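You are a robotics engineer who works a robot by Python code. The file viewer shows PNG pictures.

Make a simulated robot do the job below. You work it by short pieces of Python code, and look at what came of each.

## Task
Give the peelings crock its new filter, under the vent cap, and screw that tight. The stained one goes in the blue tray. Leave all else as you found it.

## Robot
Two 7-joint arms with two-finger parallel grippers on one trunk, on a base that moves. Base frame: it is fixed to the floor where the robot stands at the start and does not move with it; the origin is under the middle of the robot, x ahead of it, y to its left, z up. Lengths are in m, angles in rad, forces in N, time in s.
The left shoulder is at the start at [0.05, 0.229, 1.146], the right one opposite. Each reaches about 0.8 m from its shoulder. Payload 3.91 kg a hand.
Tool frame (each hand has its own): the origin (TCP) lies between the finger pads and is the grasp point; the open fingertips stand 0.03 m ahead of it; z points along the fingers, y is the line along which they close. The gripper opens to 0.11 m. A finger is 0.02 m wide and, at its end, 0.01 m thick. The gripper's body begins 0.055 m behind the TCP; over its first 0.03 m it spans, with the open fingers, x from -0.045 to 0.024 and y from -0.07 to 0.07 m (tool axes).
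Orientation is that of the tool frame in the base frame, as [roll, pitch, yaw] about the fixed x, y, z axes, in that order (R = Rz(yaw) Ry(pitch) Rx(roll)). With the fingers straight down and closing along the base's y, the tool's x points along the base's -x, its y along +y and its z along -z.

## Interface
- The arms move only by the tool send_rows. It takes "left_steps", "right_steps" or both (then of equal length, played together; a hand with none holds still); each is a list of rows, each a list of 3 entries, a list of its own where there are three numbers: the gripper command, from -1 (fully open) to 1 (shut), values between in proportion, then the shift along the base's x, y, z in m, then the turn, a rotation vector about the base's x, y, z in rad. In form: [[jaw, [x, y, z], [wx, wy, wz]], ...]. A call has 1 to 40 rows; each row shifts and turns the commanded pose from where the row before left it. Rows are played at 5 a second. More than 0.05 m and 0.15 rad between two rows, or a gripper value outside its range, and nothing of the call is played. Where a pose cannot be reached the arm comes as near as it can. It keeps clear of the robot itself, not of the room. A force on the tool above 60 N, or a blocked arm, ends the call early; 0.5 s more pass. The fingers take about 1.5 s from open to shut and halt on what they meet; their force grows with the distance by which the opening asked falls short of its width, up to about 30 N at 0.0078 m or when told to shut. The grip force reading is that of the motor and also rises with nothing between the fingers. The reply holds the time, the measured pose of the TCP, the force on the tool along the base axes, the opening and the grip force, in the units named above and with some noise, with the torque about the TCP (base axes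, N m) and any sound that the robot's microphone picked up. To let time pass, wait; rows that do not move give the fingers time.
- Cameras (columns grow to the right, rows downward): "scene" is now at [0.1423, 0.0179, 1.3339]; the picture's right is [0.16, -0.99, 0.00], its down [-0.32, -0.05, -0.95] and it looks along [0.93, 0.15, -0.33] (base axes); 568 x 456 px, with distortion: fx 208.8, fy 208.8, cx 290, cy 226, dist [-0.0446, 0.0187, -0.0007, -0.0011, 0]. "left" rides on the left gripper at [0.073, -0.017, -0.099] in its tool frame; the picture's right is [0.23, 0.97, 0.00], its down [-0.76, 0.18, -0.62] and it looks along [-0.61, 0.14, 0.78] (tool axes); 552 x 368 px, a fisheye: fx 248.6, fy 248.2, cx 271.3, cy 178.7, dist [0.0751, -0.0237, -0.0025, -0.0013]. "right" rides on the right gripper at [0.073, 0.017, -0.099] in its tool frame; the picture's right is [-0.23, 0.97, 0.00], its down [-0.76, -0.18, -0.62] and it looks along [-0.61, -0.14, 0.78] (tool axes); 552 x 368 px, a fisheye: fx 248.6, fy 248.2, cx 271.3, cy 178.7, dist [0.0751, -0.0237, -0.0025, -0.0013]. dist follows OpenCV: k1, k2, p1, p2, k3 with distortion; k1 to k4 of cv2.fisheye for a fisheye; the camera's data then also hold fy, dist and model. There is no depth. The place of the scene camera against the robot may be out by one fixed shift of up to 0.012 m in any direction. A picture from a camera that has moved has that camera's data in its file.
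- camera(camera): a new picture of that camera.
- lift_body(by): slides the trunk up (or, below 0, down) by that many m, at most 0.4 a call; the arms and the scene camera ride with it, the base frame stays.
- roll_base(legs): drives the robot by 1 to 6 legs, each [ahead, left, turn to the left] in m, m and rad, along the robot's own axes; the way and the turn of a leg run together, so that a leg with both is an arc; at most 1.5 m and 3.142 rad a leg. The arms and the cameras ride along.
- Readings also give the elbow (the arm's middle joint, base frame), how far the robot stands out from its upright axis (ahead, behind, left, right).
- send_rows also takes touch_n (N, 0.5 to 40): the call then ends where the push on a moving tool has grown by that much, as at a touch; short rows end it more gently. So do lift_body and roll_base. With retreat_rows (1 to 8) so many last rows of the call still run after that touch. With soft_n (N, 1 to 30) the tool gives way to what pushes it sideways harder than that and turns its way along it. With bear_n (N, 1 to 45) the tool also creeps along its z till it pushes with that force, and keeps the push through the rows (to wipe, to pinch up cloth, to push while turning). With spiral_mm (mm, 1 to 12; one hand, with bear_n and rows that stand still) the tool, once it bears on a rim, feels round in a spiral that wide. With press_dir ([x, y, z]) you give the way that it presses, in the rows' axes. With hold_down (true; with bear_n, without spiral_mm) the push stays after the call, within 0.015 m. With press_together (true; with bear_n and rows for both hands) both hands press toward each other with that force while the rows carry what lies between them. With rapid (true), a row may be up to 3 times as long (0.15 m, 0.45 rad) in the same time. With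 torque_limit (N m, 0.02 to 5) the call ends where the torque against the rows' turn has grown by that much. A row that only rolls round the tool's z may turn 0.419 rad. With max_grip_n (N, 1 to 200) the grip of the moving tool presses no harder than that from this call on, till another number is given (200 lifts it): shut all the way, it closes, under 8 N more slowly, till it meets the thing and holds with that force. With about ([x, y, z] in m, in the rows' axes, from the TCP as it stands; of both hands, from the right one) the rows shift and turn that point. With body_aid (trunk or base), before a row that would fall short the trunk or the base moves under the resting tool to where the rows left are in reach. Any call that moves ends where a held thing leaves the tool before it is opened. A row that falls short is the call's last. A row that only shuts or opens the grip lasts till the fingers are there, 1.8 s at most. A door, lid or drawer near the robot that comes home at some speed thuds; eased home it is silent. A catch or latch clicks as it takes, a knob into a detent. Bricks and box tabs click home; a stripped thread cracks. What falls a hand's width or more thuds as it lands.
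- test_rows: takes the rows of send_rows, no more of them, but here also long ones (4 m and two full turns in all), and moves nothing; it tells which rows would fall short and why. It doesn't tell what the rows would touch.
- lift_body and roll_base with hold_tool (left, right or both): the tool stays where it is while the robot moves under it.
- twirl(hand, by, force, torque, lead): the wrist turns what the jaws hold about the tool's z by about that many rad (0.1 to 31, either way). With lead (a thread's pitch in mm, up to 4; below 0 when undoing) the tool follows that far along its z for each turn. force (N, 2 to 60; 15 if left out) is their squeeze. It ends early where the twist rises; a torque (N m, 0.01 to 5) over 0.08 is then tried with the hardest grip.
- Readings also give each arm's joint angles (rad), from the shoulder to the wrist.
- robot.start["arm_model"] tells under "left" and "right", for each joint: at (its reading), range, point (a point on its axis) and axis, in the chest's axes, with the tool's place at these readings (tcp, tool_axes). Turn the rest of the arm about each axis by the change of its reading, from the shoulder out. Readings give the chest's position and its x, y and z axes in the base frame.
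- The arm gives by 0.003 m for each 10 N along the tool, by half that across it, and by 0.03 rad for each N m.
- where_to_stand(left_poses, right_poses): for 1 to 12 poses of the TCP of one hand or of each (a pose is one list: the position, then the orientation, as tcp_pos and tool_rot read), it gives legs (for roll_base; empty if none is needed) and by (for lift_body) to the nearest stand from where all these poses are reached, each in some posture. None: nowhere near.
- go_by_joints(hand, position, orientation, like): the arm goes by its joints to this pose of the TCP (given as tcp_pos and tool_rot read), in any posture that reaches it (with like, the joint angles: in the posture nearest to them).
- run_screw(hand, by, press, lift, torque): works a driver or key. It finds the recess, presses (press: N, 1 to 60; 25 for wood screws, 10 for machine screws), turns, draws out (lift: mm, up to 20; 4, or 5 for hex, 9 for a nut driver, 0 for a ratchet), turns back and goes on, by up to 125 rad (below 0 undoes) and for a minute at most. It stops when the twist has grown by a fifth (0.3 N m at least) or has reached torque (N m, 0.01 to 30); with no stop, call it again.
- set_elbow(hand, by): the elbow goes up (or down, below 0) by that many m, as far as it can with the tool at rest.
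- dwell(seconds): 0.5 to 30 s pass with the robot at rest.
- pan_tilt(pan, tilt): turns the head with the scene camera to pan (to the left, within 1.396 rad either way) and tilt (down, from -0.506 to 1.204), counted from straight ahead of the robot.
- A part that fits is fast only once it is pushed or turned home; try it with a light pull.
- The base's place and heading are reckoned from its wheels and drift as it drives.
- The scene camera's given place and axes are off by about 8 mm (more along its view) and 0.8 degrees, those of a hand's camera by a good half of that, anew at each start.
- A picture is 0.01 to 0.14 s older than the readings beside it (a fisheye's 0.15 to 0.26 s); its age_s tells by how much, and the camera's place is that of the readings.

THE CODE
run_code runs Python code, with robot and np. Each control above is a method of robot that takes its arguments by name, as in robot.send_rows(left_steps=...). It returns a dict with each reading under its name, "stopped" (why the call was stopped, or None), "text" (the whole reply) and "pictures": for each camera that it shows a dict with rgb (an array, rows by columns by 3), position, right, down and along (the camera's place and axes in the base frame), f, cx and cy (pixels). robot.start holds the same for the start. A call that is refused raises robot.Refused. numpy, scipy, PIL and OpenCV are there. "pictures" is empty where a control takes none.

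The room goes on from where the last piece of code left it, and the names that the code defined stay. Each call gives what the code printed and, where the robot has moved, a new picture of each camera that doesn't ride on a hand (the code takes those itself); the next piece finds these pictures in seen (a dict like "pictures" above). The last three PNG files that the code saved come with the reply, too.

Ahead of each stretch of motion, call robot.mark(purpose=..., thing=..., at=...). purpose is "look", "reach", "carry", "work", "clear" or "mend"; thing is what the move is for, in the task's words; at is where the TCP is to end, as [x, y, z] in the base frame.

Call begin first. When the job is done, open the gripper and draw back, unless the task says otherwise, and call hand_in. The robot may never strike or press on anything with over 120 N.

Request:
begin()

```text
The code runs in /workdir/runs/start0.
t: 0.0
left_tcp_pos: [0.3931, 0.3932, 1.2138]
left_tool_rot: [3.141, 0.002, -3.141]
left_force: [0.0, -0.8, -0.3]
left_ft_torque: [-0.02, 0.01, 0.0]
left_gripper_width: 0.1099
left_grasp_force: 0.1
left_joint angles: [-0.173, 2.288, 0.414, 1.573, 2.283, -1.71, 0.272]
left_elbow: [0.1025, 0.4568, 1.3488]
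right_tcp_pos: [0.3526, -0.0191, 1.0008]
right_tool_rot: [-3.141, 0.0, -3.14]
right_force: [0.5, -0.4, -1.1]
right_ft_torque: [-0.02, -0.01, -0.02]
right_gripper_width: 0.1096
right_grasp_force: 0.1
right_joint angles: [2.59, -0.077, -2.447, 1.97, -0.438, 0.737, -2.164]
right_elbow: [0.2255, -0.1932, 1.4028]
trunk travel left (down, up): [-0.366, 0.137]
robot x, y, heading: [-0.0015, 0.0008, 0.003]
stands out: [0.438, 0.295, 0.527, 0.295]
chest position: [-0.0002, 0.0008, 1.1457]
chest axes: [[1.0, 0.0, 0.0], [0.0, 1.0, 0.0], [0.0, 0.0, 1.0]]
head pan, tilt: [0.157, 0.332]
at 0 s; pictures: scene
```

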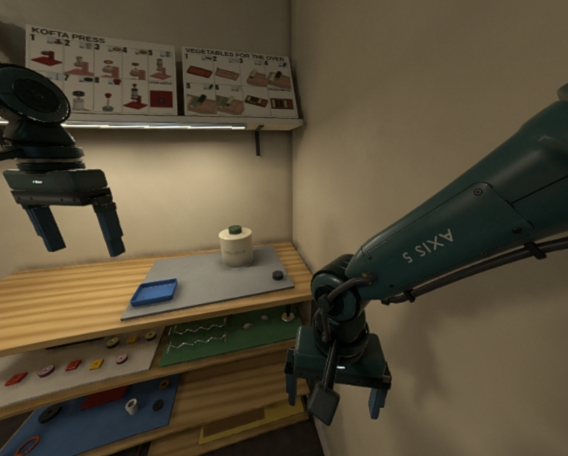

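```python
from PIL import Image
import cv2
def save(p,name,scale=2,crop=None):
    im=Image.fromarray(p['rgb'])
    if crop: im=im.crop(crop)
    im=im.resize((int(im.width*scale),int(im.height*scale)),Image.LANCZOS); im.save(name)
print(robot.start.keys())
s0=robot.start['pictures']['scene']
print({k:v for k,v in s0.items() if k!='rgb'})
save(s0,'a.png',5,(110,200,320,340))
r=robot.camera(camera='left'); save(r['pictures']['left'],'b.png')
r=robot.camera(camera='right'); save(r['pictures']['right'],'c.png')
print({k:v for k,v in r['pictures']['right'].items() if k!='rgb'})
print(robot.start['arm_model'])
```

```text
dict_keys(['stopped', 'text', 't', 'left_tcp_pos', 'left_tool_rot', 'left_force', 'left_ft_torque', 'left_gripper_width', 'left_grasp_force', 'left_joint angles', 'left_elbow', 'right_tcp_pos', 'right_tool_rot', 'right_force', 'right_ft_torque', 'right_gripper_width', 'right_grasp_force', 'right_joint angles', 'right_elbow', 'trunk travel left (down, up)', 'robot x, y, heading', 'stands out', 'chest position', 'chest axes', 'head pan, tilt', 'pictures', 'arm_model'])
{'position': array([0.1423, 0.0179, 1.3339]), 'right': array([ 0.1561, -0.9877,  0.    ]), 'down': array([-0.3219, -0.0509, -0.9454]), 'along': array([ 0.9338,  0.1476, -0.3259]), 'f': 208.8, 'cx': 290.0, 'cy': 226.0, 'fy': 208.8, 'dist': array([-0.0446,  0.0187, -0.0007, -0.0011,  0.    ]), 'model': 'radial', 'age_s': 0.031}
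{'position': array([ 0.2776, -0.0018,  1.1   ]), 'right': array([ 2.278e-01,  9.737e-01, -1.000e-04]), 'down': array([ 0.7612, -0.178 ,  0.6237]), 'along': array([ 0.6072, -0.1421, -0.7817]), 'f': 248.6, 'cx': 271.3, 'cy': 178.7, 'fy': 248.2, 'dist': array([ 0.0751, -0.0237, -0.0025, -0.0013]), 'model': 'fisheye', 'age_s': 0.237}
{'left': {'at': [-0.17366, 2.28778, 0.41452, 1.57184, 2.28307, -1.71042, 0.27279], 'range': [[-1.15192, 2.96706], [-0.40143, 2.56563], [-2.56563, 2.56563], [0.03491, 2.51327], [-2.86234, 2.86234], [-2.00713, 2.00713], [-3.00197, 3.00197]], 'point': [[0.05, 0.1646, 0.0], [0.05, 0.229, 0.0], [0.0606, 0.2991, 0.0602], [0.1043, 0.4574, 0.2035], [0.1981, 0.447, 0.2299], [0.3927, 0.3928, 0.2585], [0.3928, 0.3928, 0.2035]], 'axis': [[0.0, -1.0, 0.0], [0.985, 0.0, -0.1728], [-0.1135, -0.7537, -0.6473], [0.2775, 0.6015, -0.7491], [-0.9539, 0.2655, -0.1402], [-0.268, -0.9634, -0.0004], [-0.0011, -0.0001, 1.0]], 'slides': [False, False, False, False, False, False, False], 'tcp': [0.3929, 0.3928, 0.0685], 'tool_axes': [[-1.0, -0.0013, -0.0011], [-0.0013, 1.0, 0.0001], [0.0011, 0.0001, -1.0]]}, 'right': {'at': [2.58972, -0.07714, -2.44782, 1.9703, -0.43755, 0.73688, -2.16386], 'range': [[-1.15192, 2.96706], [-0.40143, 2.56563], [-2.56563, 2.56563], [0.03491, 2.51327], [-2.86234, 2.86234], [-2.00713, 2.00713], [-3.00197, 3.00197]], 'point': [[0.05, -0.1646, 0.0], [0.05, -0.229, 0.0], [0.0986, -0.2218, 0.079], [0.2246, -0.1923, 0.2543], [0.2752, -0.1325, 0.1954], [0.352, -0.0187, 0.0444], [0.352, -0.0187, -0.0106]], 'axis': [[0.0, -1.0, 0.0], [0.8516, 0.0, -0.5243], [0.5227, 0.0771, 0.849], [-0.5756, 0.7665, 0.2848], [0.3761, 0.5574, -0.7402], [-0.8291, 0.5591, -0.0002], [0.0004, 0.0003, -1.0]], 'slides': [False, False, False, False, False, False, False], 'tcp':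 [0.352, -0.0187, -0.1456], 'tool_axes': [[-1.0, 0.0003, -0.0004], [0.0003, 1.0, 0.0003], [0.0004, 0.0003, -1.0]]}}
at 0 s; pictures: a.png, b.png, c.png
```

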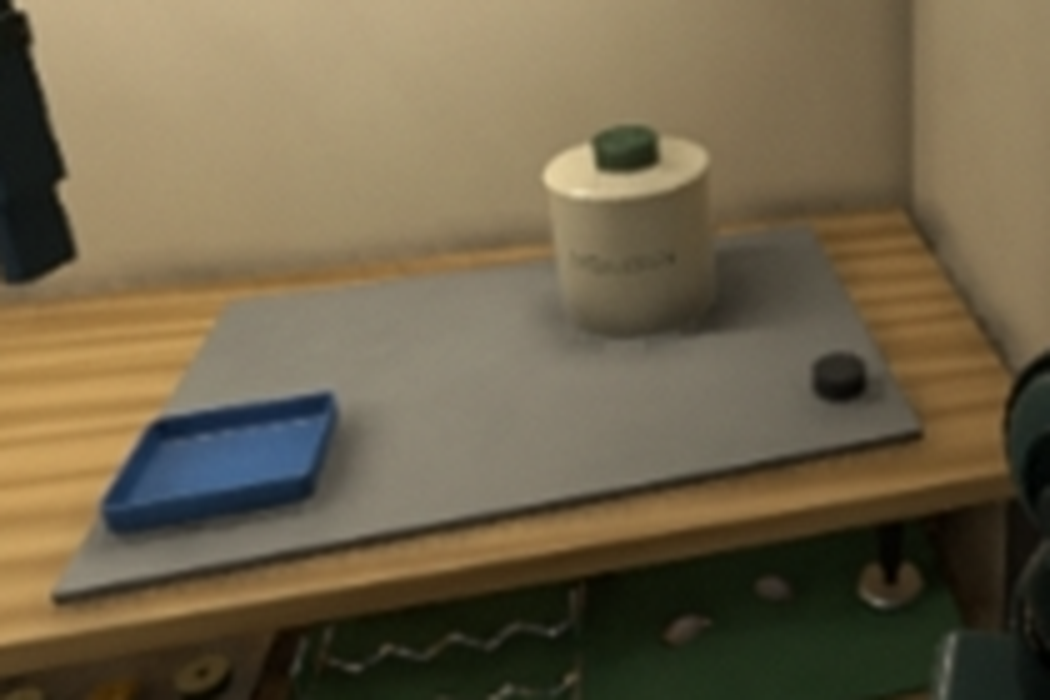

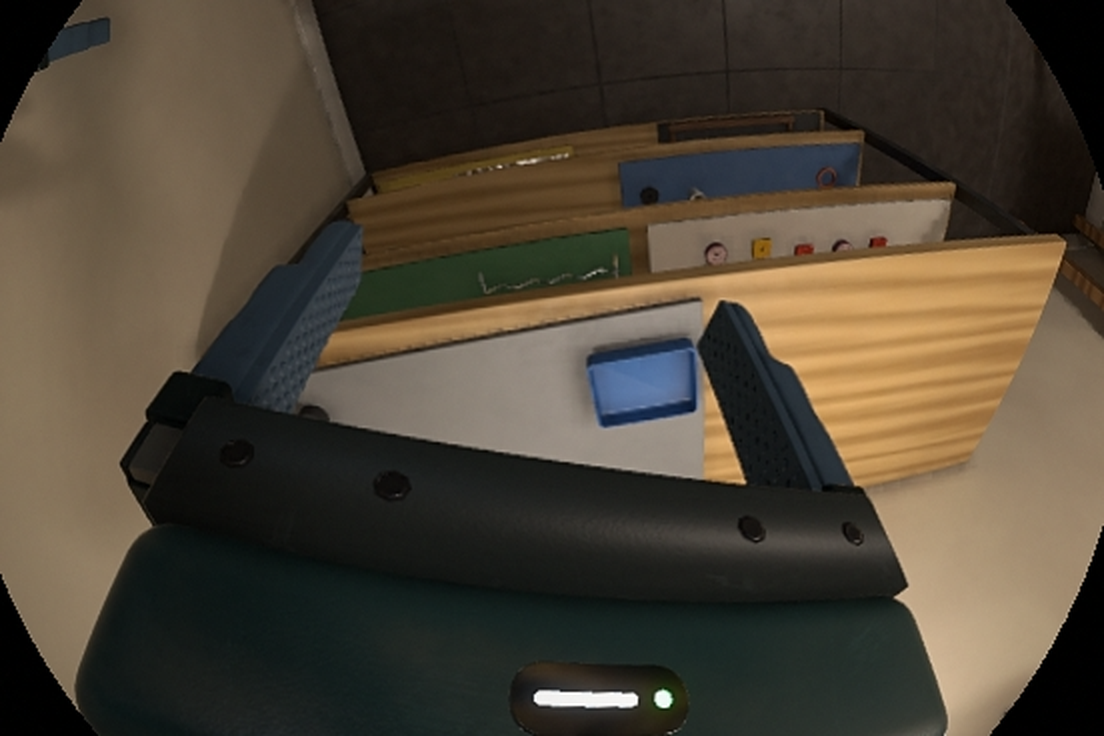

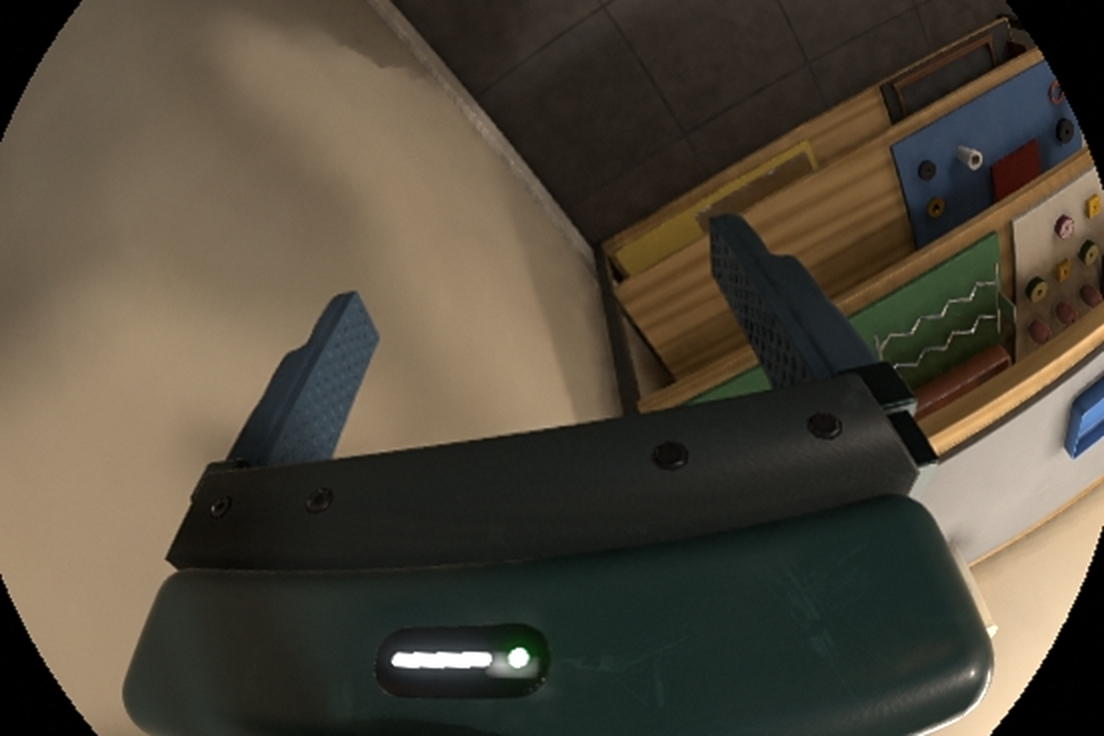

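```python
from scipy.spatial.transform import Rotation as Rot
def K(p): return np.array([[p['f'],0,p['cx']],[0,p.get('fy',p['f']),p['cy']],[0,0,1.]])
def Rc(p): return np.array([p['right'],p['down'],p['along']]).T
def ray(p,u,v):
    pt=np.array([[[u,v]]],float)
    if p['model']=='fisheye': n=cv2.fisheye.undistortPoints(pt,K(p),np.array(p['dist'],float))[0,0]
    else: n=cv2.undistortPoints(pt,K(p),np.array(p['dist'],float))[0,0]
    d=Rc(p)@np.array([n[0],n[1],1]); return np.array(p['position']),d/np.linalg.norm(d)
def proj(p,X):
    X=np.atleast_2d(np.array(X,float)); c=(X-p['position'])@Rc(p)
    if p['model']=='fisheye': o=cv2.fisheye.projectPoints(c.reshape(-1,1,3),np.zeros(3),np.zeros(3),K(p),np.array(p['dist'],float))[0]
    else: o=cv2.projectPoints(c.reshape(-1,1,3),np.zeros(3),np.zeros(3),K(p),np.array(p['dist'],float))[0]
    return o.reshape(-1,2)
def onz(p,u,v,z):
    o,d=ray(p,u,v); return o+d*(z-o[2])/d[2]
def tri(*obs):
    A=np.zeros((3,3));b=np.zeros(3);L=[]
    for p,u,v in obs:
        o,d=ray(p,u,v);M=np.eye(3)-np.outer(d,d);A+=M;b+=M@o;L.append((o,M))
    X=np.linalg.solve(A,b);return X,[round(float(np.linalg.norm(M@(X-o))),4) for o,M in L]
np.set_printoptions(precision=4,suppress=True)
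l0=robot.camera(camera='left')['pictures']['left']
r0=robot.camera(camera='right')['pictures']['right']
def S(x,y): return (s0,110+x/5-.4,200+y/5-.4)
def L(x,y): return (l0,x/2-.25,y/2-.25)
print('mat FL',tri(S(55,597),L(701,298)))
print('tray FL',tri(S(104,513),L(694,342)))
print('tray FR',tri(S(313,480),L(588,355)))
print('tray BR',tri(S(337,393),L(601,426)))
print('tray BL',tri(S(158,418),L(696,411)))
print('filter',tri(S(839,368),L(312,415)))
save(s0,'a.png',2)
```

```text
mat FL (array([0.549 , 0.6041, 0.8635]), [0.0011, 0.0011])
tray FL (array([0.5913, 0.6059, 0.89  ]), [0.0027, 0.0027])
tray FR (array([0.6415, 0.4976, 0.8878]), [0.0065, 0.0065])
tray BR (array([0.7375, 0.5452, 0.8919]), [0.0026, 0.0026])
tray BL (array([0.6842, 0.6507, 0.8942]), [0.0017, 0.0017])
filter (array([0.8212, 0.1784, 0.8912]), [0.0106, 0.0106])
at 0 s; pictures: a.png
```

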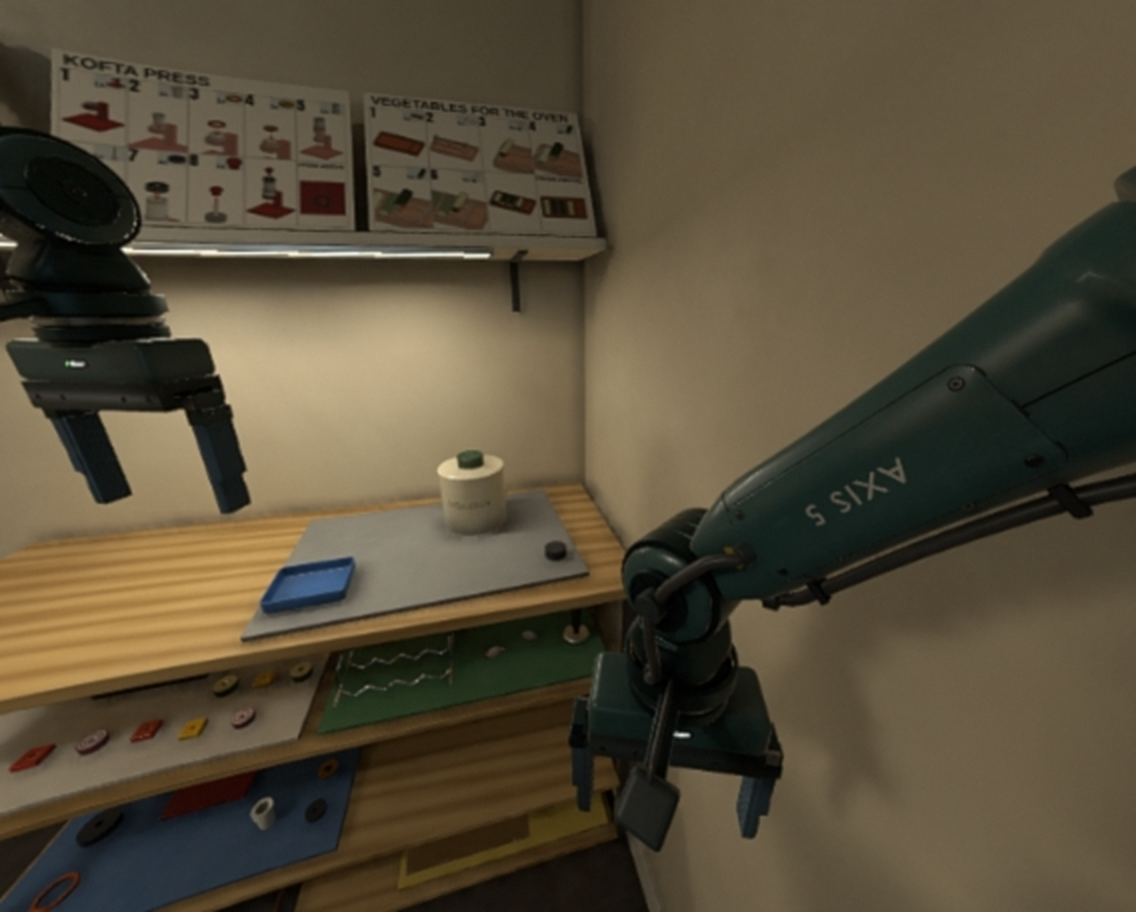

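```python
z=0.868
for n,(x,y) in dict(matFL=(55,597),matFR=(921,432),matBR=(810,229),matBL=(230,300),tabBR=(905,210),tabR=(1010,370),tabF1=(0,645),tabF2=(1000,470),crockfront=(640,336),filtfront=(840,400)).items():
    print(n,onz(*S(x,y),z))
print('table front', onz(s0,0/2,697/2,0.863), onz(s0,620/2,586/2,0.863))
print('floor wall', onz(s0,632/2,850/2,0),onz(s0,655/2,910/2,0))
for u,v in [(590,255),(480,103),(395,0)]: print('floor wall r',onz(r0,u/2,v/2,0))
for u,v in [(365,172),(315,0)]: print('floor wall l',onz(l0,u/2,v/2,0))
for u,v in [(1063,238),(975,460),(325,338),(640,283)]: print('table l',onz(l0,u/2,v/2,.863))
for u,v in [(606,245),(584,258),(470,452),(470,466),(130,243)]:
    print(ray(s0,u/2,v/2))
```

```text
matFL [0.5463 0.5984 0.868 ]
matFR [0.7989 0.1072 0.868 ]
matBR [1.1445 0.2768 0.868 ]
matBL [0.8975 0.7781 0.868 ]
tabBR [1.2116 0.1835 0.868 ]
tabR [0.8954 0.0466 0.868 ]
tabF1 [0.5097 0.5957 0.868 ]
tabF2 [0.7626 0.0456 0.868 ]
crockfront [0.8996 0.3699 0.868 ]
filtfront [0.8309 0.176  0.868 ]
table front [0.4233 0.8122 0.863 ] [0.7729 0.0447 0.863 ]
floor wall [ 0.8218 -0.0139  0.    ] [ 0.7158 -0.072   0.    ]
floor wall r [ 0.8445 -0.0148  0.    ]
floor wall r [ 0.4286 -0.1736  0.    ]
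floor wall r [ 0.1664 -0.2811  0.    ]
floor wall l [ 0.8146 -0.0118  0.    ]
floor wall l [ 0.3675 -0.1914  0.    ]
table l [0.3016 1.1018 0.863 ]
table l [0.7236 1.3159 0.863 ]
table l [0.6988 0.2001 0.863 ]
table l [0.5478 0.5335 0.863 ]
(array([0.1423, 0.0179, 1.3339]), array([0.9864, 0.0988, 0.1313]))
(array([0.1423, 0.0179, 1.3339]), array([0.9836, 0.1464, 0.1058]))
(array([0.1423, 0.0179, 1.3339]), array([ 0.863 ,  0.3948, -0.3152]))
(array([0.1423, 0.0179, 1.3339]), array([ 0.8521,  0.393 , -0.3457]))
(array([0.1423, 0.0179, 1.3339]), array([0.5894, 0.8017, 0.0998]))
at 0 s; pictures: none, as the robot has not moved
```

```python
th=0.42
A=np.array([np.cos(th),np.sin(th),0]);Lf=np.array([-np.sin(th),np.cos(th),0])
def down(yaw): return [np.pi,0,np.pi+yaw-2*np.pi*(yaw>0)]
P=[[0.958,0.397,1.03]+down(th),[0.958,0.397,1.10]+down(th),[0.845,0.18,0.90]+down(th),[0.664,0.575,0.91]+down(th)]
print(robot.where_to_stand(right_poses=P)['text'])
print(robot.where_to_stand(right_poses=P[:2])['text'])
print(robot.where_to_stand(left_poses=P[:2])['text'])
print(robot.where_to_stand(left_poses=P[:2],right_poses=P)['text'])
# average several scene pictures for less grain
ims=[robot.camera(camera='scene')['pictures']['scene']['rgb'].astype(float) for i in range(8)]
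sa=dict(s0); sa['rgb']=np.clip(np.mean(ims,0)*1.3,0,255).astype(np.uint8)
save(sa,'a.png',12,(205,215,295,290))
```

```text
legs: [[0.3, 0.3, 0.0], [0.0, 0.0, 1.047]]
by: 0.0
legs: [[0.3, 0.3, 0.0], [0.0, 0.0, 1.047]]
by: 0.0
legs: [[0.375, 0.15, 0.0], [0.0, 0.0, -0.262]]
by: 0.1
legs: None
by: None
at 0 s; pictures: scene, a.png
```

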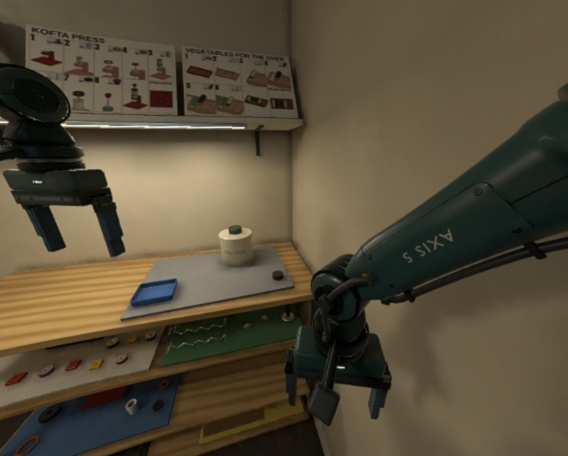

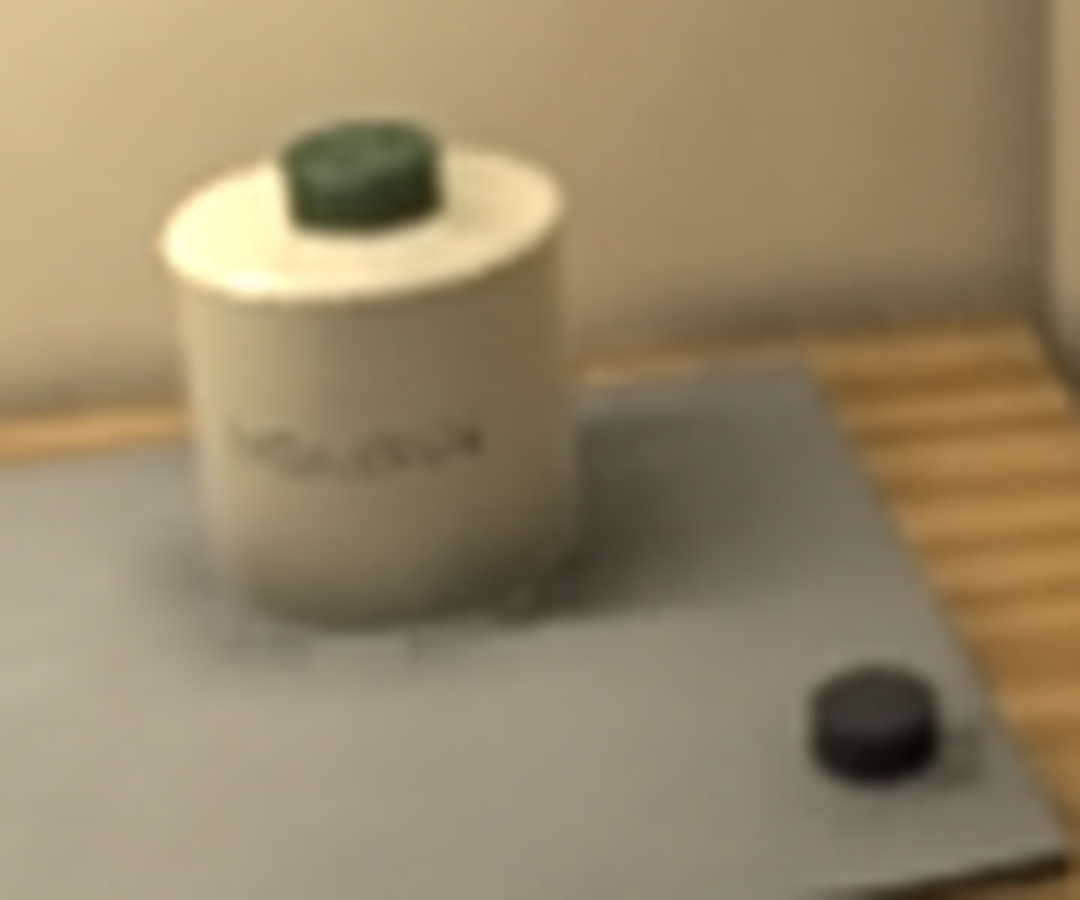

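```python
robot.mark(purpose="reach",thing="vent cap of the peelings crock",at=[0.56,0.53,1.0])
r=robot.roll_base(legs=[[0.20,0.14,0.75]])
print(r['stopped'],r['robot x, y, heading'])
x,y,h=r['robot x, y, heading']
if r['stopped'] is None:
    d=np.array([0.291-x,0.305-y]);c,s=np.cos(h),np.sin(h)
    r=robot.roll_base(legs=[[float(c*d[0]+s*d[1]),float(-s*d[0]+c*d[1]),0]])
    print(r['text'])
    robot.mark(purpose="look",thing="peelings crock",at=list(map(float,r['right_tcp_pos'])))
    r=robot.pan_tilt(pan=-0.5,tilt=0.62)
    r1=robot.camera(camera='right')['pictures']['right'];save(r1,'b.png')
    l1=robot.camera(camera='left')['pictures']['left'];save(l1,'c.png')
    s1=robot.camera(camera='scene')['pictures']['scene'];save(s1,'a.png')
```

```text
None [0.1396, 0.1972, 0.748]
t: 4.3
left_tcp_pos: [0.3089, 0.8644, 1.2142]
left_tool_rot: [3.141, 0.0, -2.387]
left_force: [0.3, 0.0, 0.3]
left_ft_torque: [0.0, 0.01, 0.01]
left_gripper_width: 0.1099
left_grasp_force: 0.0
left_joint angles: [-0.173, 2.288, 0.414, 1.573, 2.283, -1.71, 0.272]
left_elbow: [0.0565, 0.7132, 1.3484]
right_tcp_pos: [0.5608, 0.5351, 0.9996]
right_tool_rot: [-3.141, 0.001, -2.39]
right_force: [0.3, 0.0, -0.7]
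right_ft_torque: [-0.01, 0.0, 0.01]
right_gripper_width: 0.1096
right_grasp_force: 0.1
right_joint angles: [2.59, -0.077, -2.447, 1.97, -0.438, 0.737, -2.164]
right_elbow: [0.587, 0.3216, 1.4025]
trunk travel left (down, up): [-0.366, 0.137]
robot x, y, heading: [0.2908, 0.3101, 0.753]
stands out: [0.438, 0.295, 0.527, 0.295]
chest position: [0.2905, 0.3086, 1.1458]
chest axes: [[0.7302, 0.6832, -0.0004], [-0.6832, 0.7302, 0.0001], [0.0004, 0.0002, 1.0]]
head pan, tilt: [0.157, 0.332]
at 6 s; pictures: scene, b.png, c.png, a.png
```

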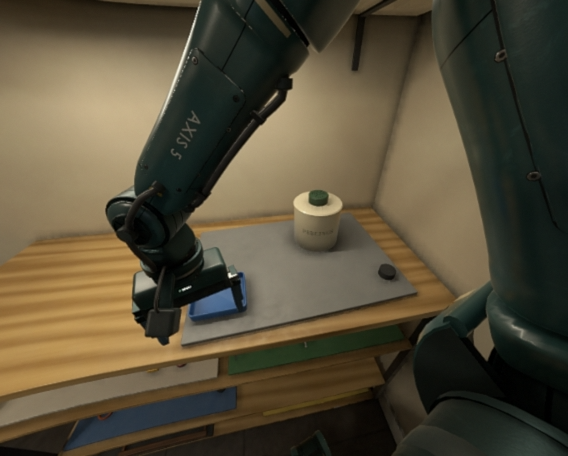

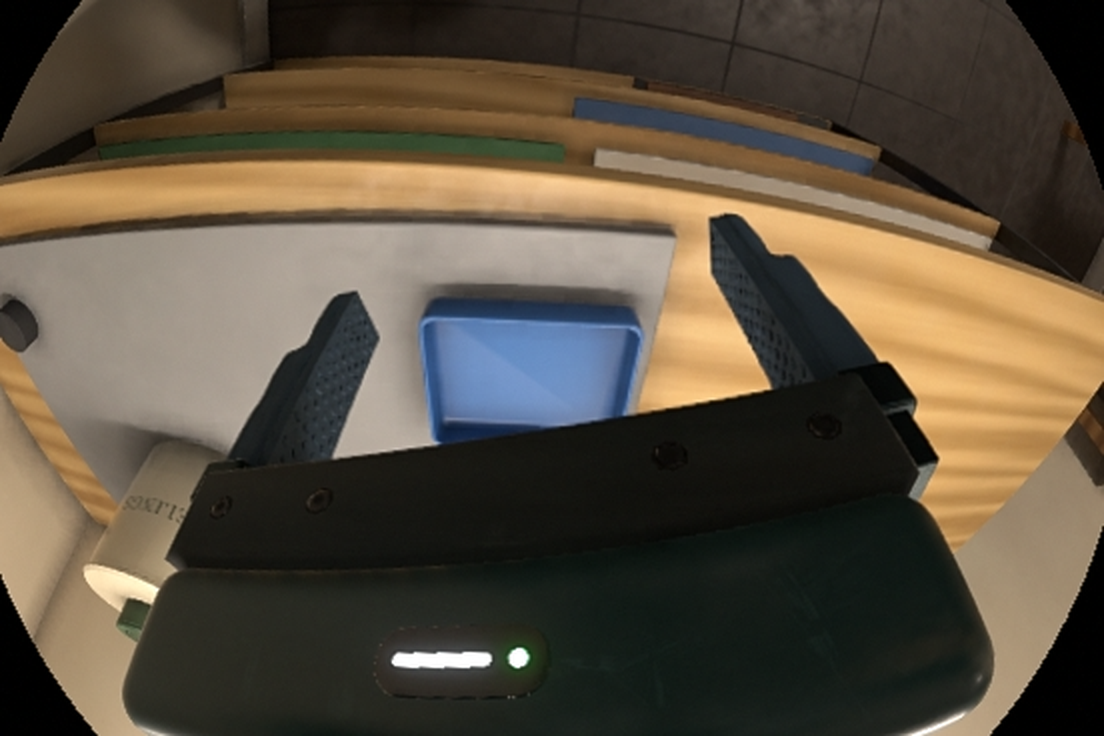

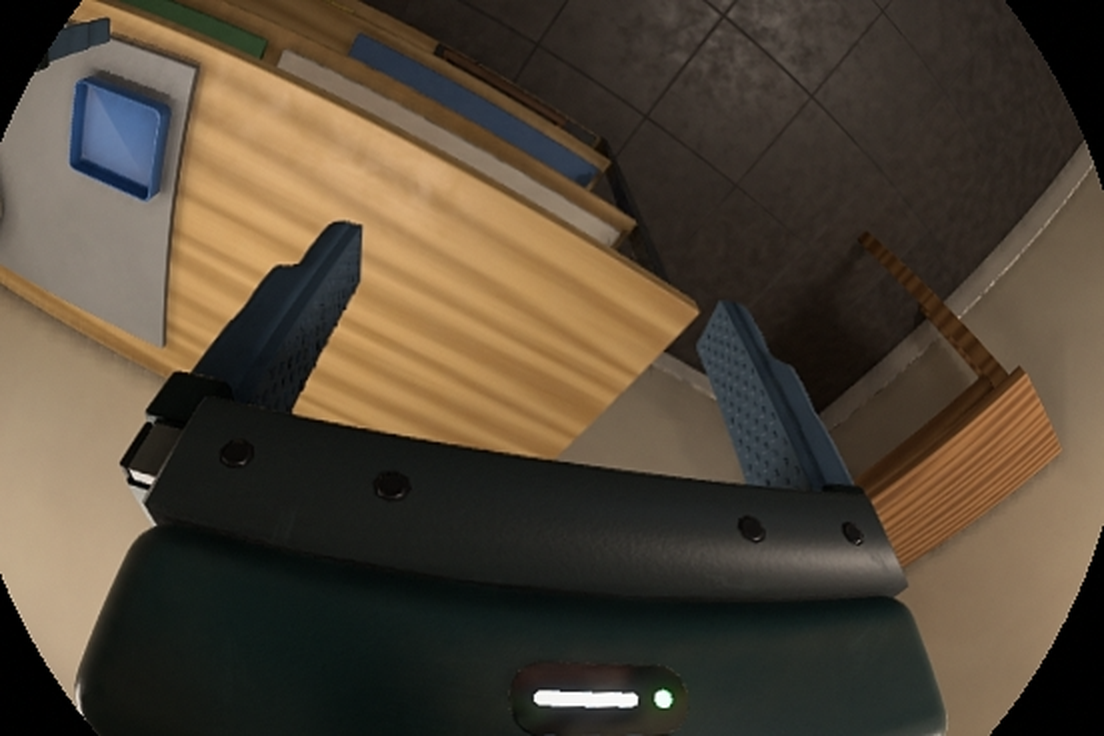

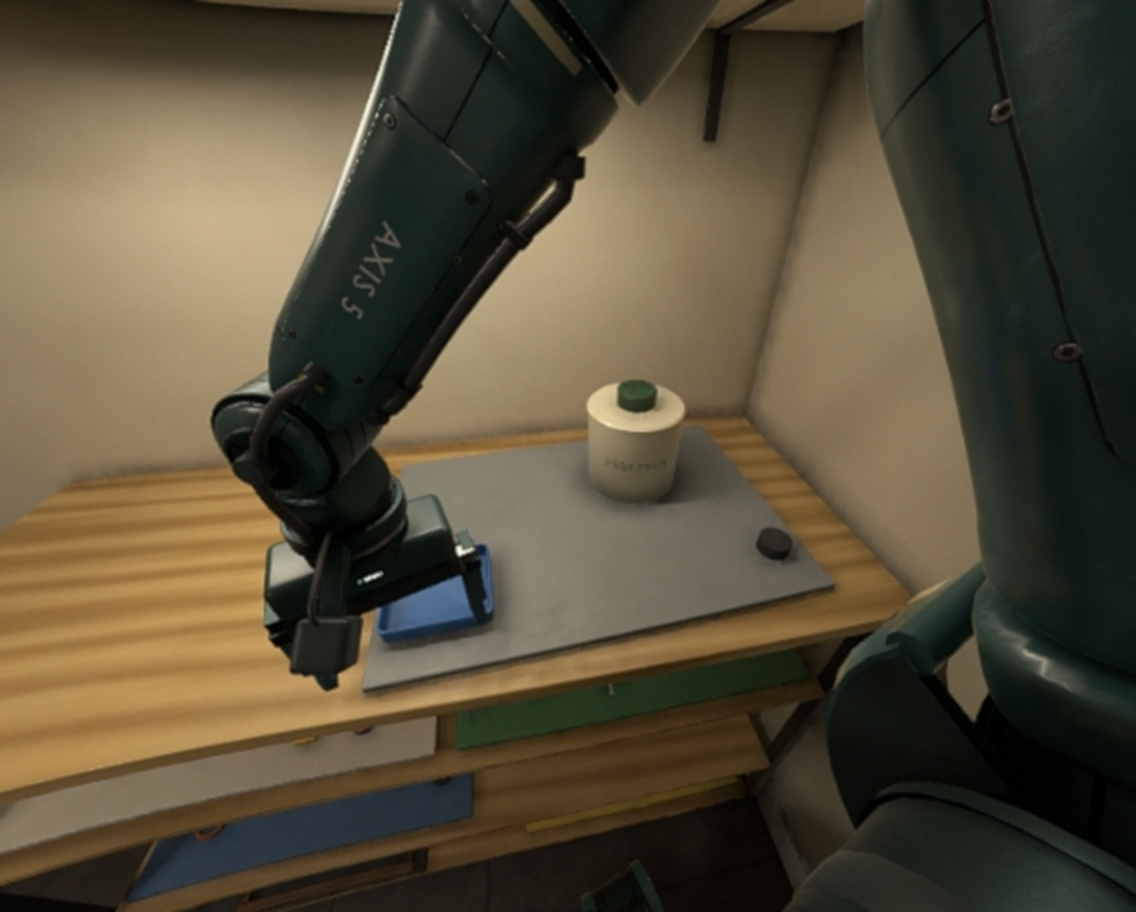

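```python
def avg(cam,n=6,g=1.0):
    ps=[robot.camera(camera=cam)['pictures'][cam] for i in range(n+1)][1:]
    p=dict(ps[-1]); p['rgb']=np.clip(np.mean([q['rgb'].astype(float) for q in ps],0)*g,0,255).astype(np.uint8)
    for k in ('position','right','down','along'): p[k]=np.mean([q[k] for q in ps],0)
    return p
s1=avg('scene');r1=avg('right')
save(s1,'a.png',8,(280,180,420,305))
def H(p,x,y): return (p,x/2-.25,y/2-.25)
print('matFL',tri(H(s1,362,688),H(r1,676,237),H(l1,198,67)))
print('matFL',tri(H(s1,362,688),H(r1,676,237)), tri(H(r1,676,237),H(l1,198,67)))
print('cap top',tri(H(s1,637,388),(s0,205+361/12-.5,215+150/12-.5)))
print('filter top',tri(H(s1,774,539),(s0,205+875/12-.5,215+706/12-.5)), tri(H(s1,774,539),H(r1,8,332)))
print('matFR',tri(H(s1,833,585),S(921,432)))
print('matBR',tri(H(s1,702,427),S(810,229)))
print('tabBR',tri(H(s1,745,418),S(905,210)),tri(H(s1,745,418),H(r1,97,518)))
print(s1['position'])
```

```text
matFL (array([0.5551, 0.6237, 0.8495]), [0.0059, 0.0042, 0.0036])
matFL (array([0.5354, 0.5829, 0.9259]), [0.0015, 0.0015]) (array([0.5561, 0.6217, 0.843 ]), [0.0011, 0.0011])
cap top (array([1.003 , 0.4155, 1.0118]), [0.0027, 0.0027])
filter top (array([0.8802, 0.1888, 0.8623]), [0.0026, 0.0026]) (array([0.8441, 0.198 , 0.8848]), [0.0068, 0.0068])
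matFR (array([0.8333, 0.1129, 0.8412]), [0.0021, 0.0021])
matBR (array([1.2024, 0.2926, 0.839 ]), [0.002, 0.002])
tabBR (array([1.286 , 0.1967, 0.8305]), [0.0049, 0.0049]) (array([1.2623, 0.1986, 0.8336]), [0.0051, 0.0051])
[0.4147 0.3554 1.3021]
at 6 s; pictures: a.png
```

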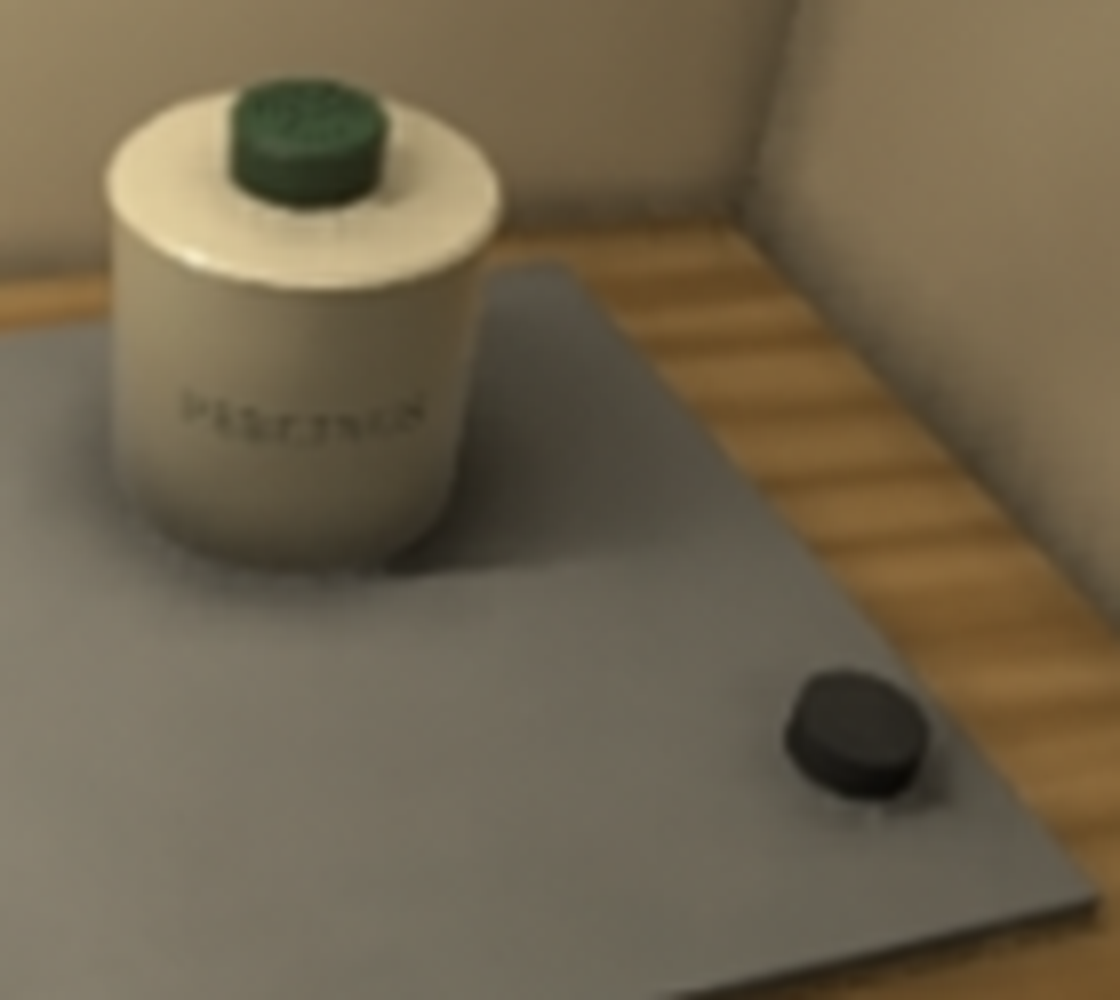

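```python
def state(): return robot.camera(camera='scene')
def Rdown(yaw): return Rot.from_euler('z',yaw)*Rot.from_euler('xyz',[np.pi,0,np.pi])
def yaw_of(r,h='right'):
    M=Rot.from_euler('xyz',r[h+'_tool_rot']).as_matrix(); return np.arctan2(-M[1,0],-M[0,0])
def jaw(w): return float(np.clip(1-2*w/0.11,-1,1))
from scipy.interpolate import PchipInterpolator
def rows_to(r,pts,dyaw=0,g=-1,h='right',v=0.035,w=0.14,level=True,nmin=2):
    p0=np.array(r[h+'_tcp_pos']);P=np.vstack([p0,np.atleast_2d(pts)])
    s=np.r_[0,np.cumsum(np.linalg.norm(np.diff(P,axis=0),axis=1)+1e-6)]
    f=PchipInterpolator(s,P); D=f(np.linspace(0,s[-1],400)); sl=np.r_[0,np.cumsum(np.linalg.norm(np.diff(D,axis=0),axis=1)+1e-9)]
    n=int(max(nmin,np.ceil(sl[-1]/v*1.25),np.ceil(abs(dyaw)/w)))
    t=np.linspace(0,1,n+1);e=0.5*t+0.5*(3*t**2-2*t**3)
    Q=np.array([np.interp(e*sl[-1],sl,D[:,k]) for k in range(3)]).T
    R0=Rot.from_euler('xyz',r[h+'_tool_rot']);y0=yaw_of(r,h)
    err=(R0*Rdown(y0).inv()).as_rotvec()
    Rs=[Rot.from_rotvec(err*((1-x) if level else 1))*Rdown(y0+dyaw*x) for x in t]
    return [[g,(Q[i+1]-Q[i]).tolist(),(Rs[i+1]*Rs[i].inv()).as_rotvec().tolist()] for i in range(n)]
def show(r,h='right'):
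    print('stop:',r['stopped'],'| t',r['t'],'pos',r[h+'_tcp_pos'],'rot',r[h+'_tool_rot'],'yaw %.3f'%yaw_of(r,h),'\n  F',r[h+'_force'],'T',r[h+'_ft_torque'],'w',r[h+'_gripper_width'],'gf',r[h+'_grasp_force'],'\n  q',r[h+'_joint angles'],'elbow',r[h+'_elbow'],'chest',r['chest position'],[l for l in r['text'].split('\n') if 'sound' in l.lower() or 'heard' in l.lower()])
st=state();print(st.keys())
cur=r
rows=rows_to(cur,[[0.8,0.465,1.085],[0.99,0.415,1.095]],dyaw=-3.2,g=jaw(0.09))
print(len(rows))
print(robot.test_rows(right_steps=rows+[[-.6,[0,0,-0.02],[0,0,-1.4]],[-.6,[0.01,0,-0.06],[0,0,0]]]+[[1,[0,0,0],[0,0,1.1]]]*5)['text'])
```

```text
dict_keys(['stopped', 'text', 'taken', 'pictures'])
23
right hand would fall short: row 30 (row 30: joint 7 at its end (1 is at the shoulder); short by 0.0 m and 0.908 rad; another posture of the arm reaches the last pose; with body_aid the robot looks for a place from which the rows are in reach)
at 6 s; pictures: scene
```

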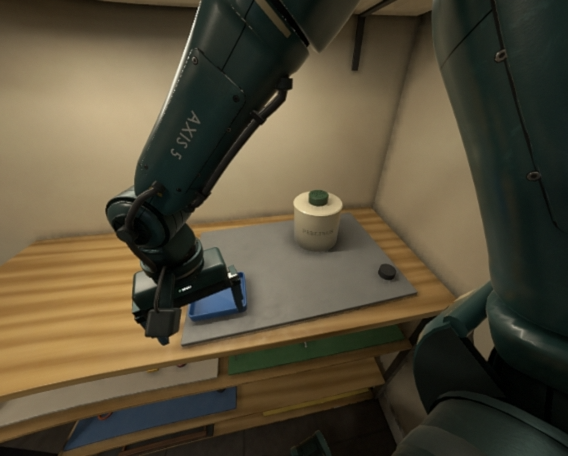

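```python
robot.mark(purpose="reach",thing="vent cap",at=[0.995,0.415,1.09])
rows=rows_to(cur,[[0.78,0.47,1.085],[0.995,0.415,1.095]],dyaw=-4.0,g=jaw(0.095),w=0.145)
print(robot.test_rows(right_steps=rows+[[-.6,[0,0,-0.02],[0,0,-1.6]]])['text'])
cur=robot.send_rows(right_steps=rows);show(cur)
r2=avg('right',4);save(r2,'b.png')
s2=avg('scene',4);save(s2,'a.png',4,(240,80,440,300))
```

```text
every row is in reach
stop: None | t 11.8 pos [0.9934, 0.4161, 1.0949] rot [3.139, 0.004, -0.111] yaw 3.031 
  F [-0.3, 0.2, -0.8] T [-0.05, 0.01, -0.04] w 0.0948 gf 0.1 
  q [2.044, 0.618, -2.178, 0.75, -1.084, 1.646, 0.897] elbow [0.7687, 0.2155, 1.2543] chest [0.2907, 0.3088, 1.1459] []
at 12 s; pictures: scene, b.png, a.png
```

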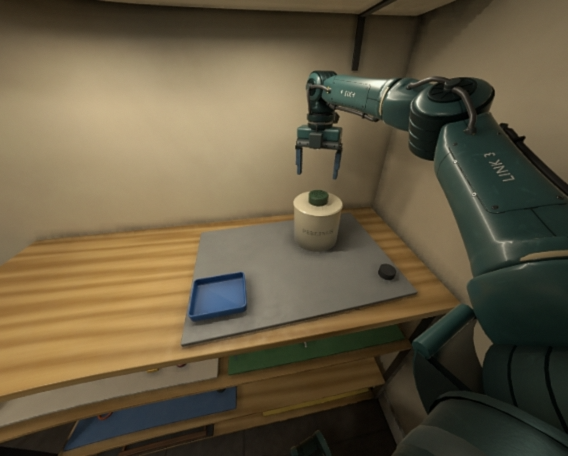

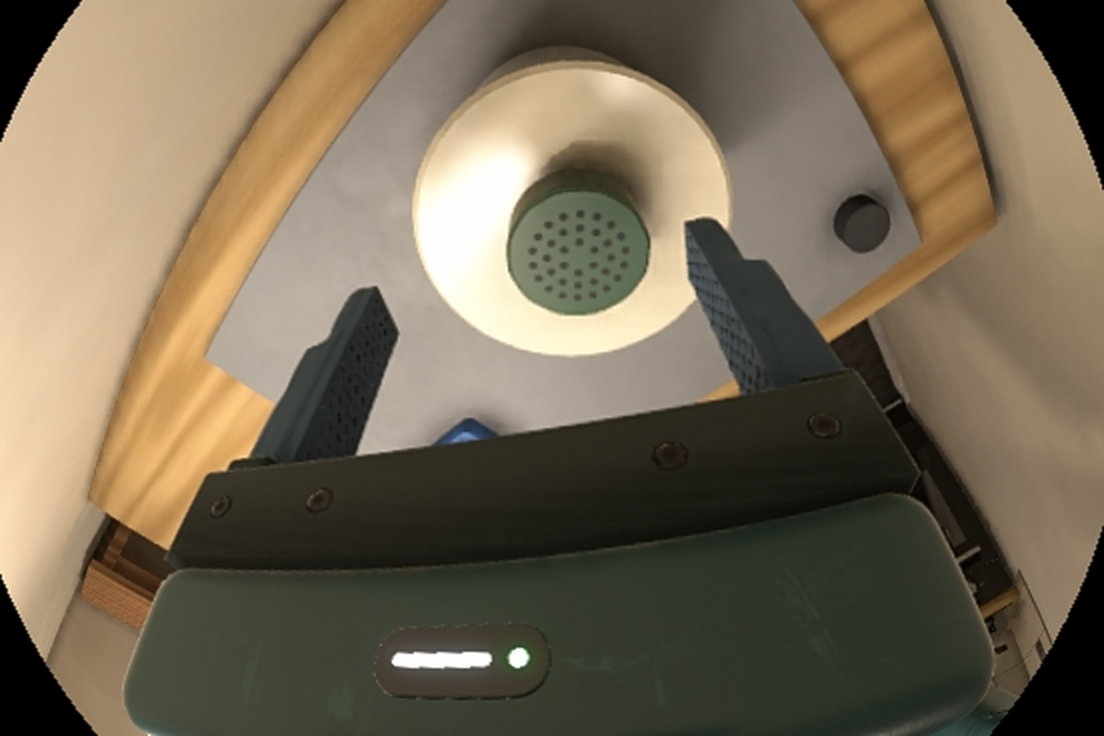

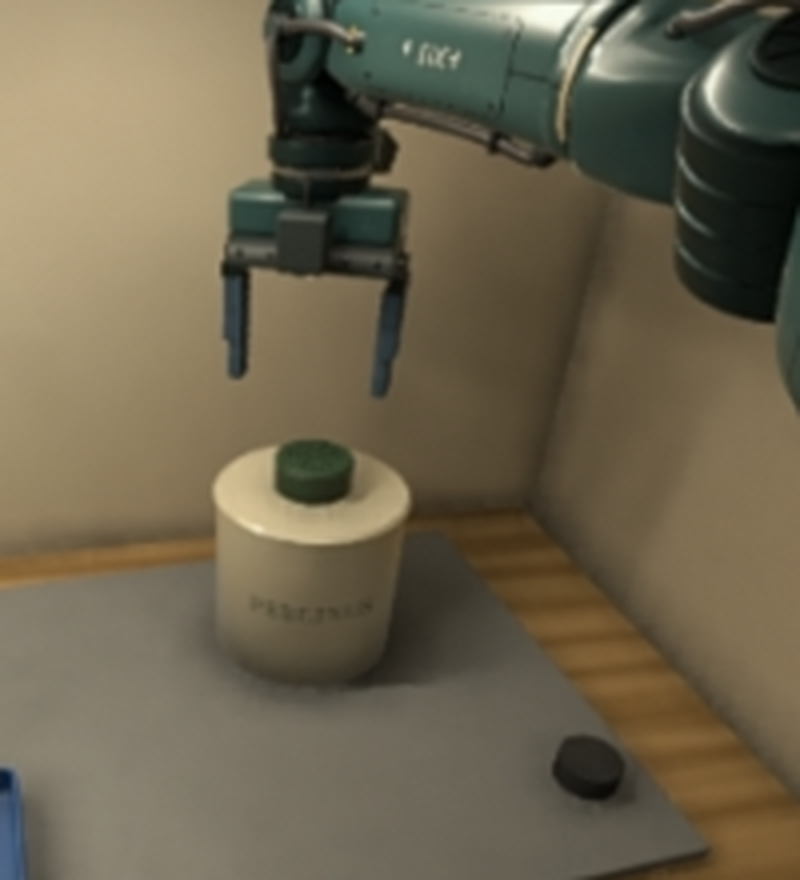

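```python
X,e=tri(H(r2,579,256),H(s1,637,388));print(X,e)
print(tri(H(r2,579,256),H(s1,637,388),(s0,205+361/12-.5,215+150/12-.5)))
if X[2]<1.025:
    robot.mark(purpose="reach",thing="vent cap",at=[float(X[0]),float(X[1]),1.07])
    cur=robot.send_rows(right_steps=rows_to(cur,[X[0],X[1],1.07],dyaw=-1.7,g=jaw(0.095),w=0.145));show(cur)
    r3=avg('right',4);save(r3,'b.png')
    save(r2,'a.png',6,(200,15,380,185));save(r3,'c.png',5,(180,15,390,205))
```

```text
[0.9774 0.41   1.0214] [0.0038, 0.0038]
(array([0.9793, 0.408 , 1.0221]), [0.0022, 0.006, 0.0044])
stop: None | t 14.7 pos [0.978, 0.41, 1.0706] rot [-3.14, -0.001, -1.813] yaw 1.329 
  F [0.4, 0.2, -0.3] T [0.02, 0.02, 0.05] w 0.0948 gf 0.1 
  q [2.08, 0.703, -2.218, 0.967, -1.093, 1.557, 2.698] elbow [0.7765, 0.1899, 1.2537] chest [0.2907, 0.3088, 1.1461] []
at 15 s; pictures: scene, b.png, a.png, c.png
```

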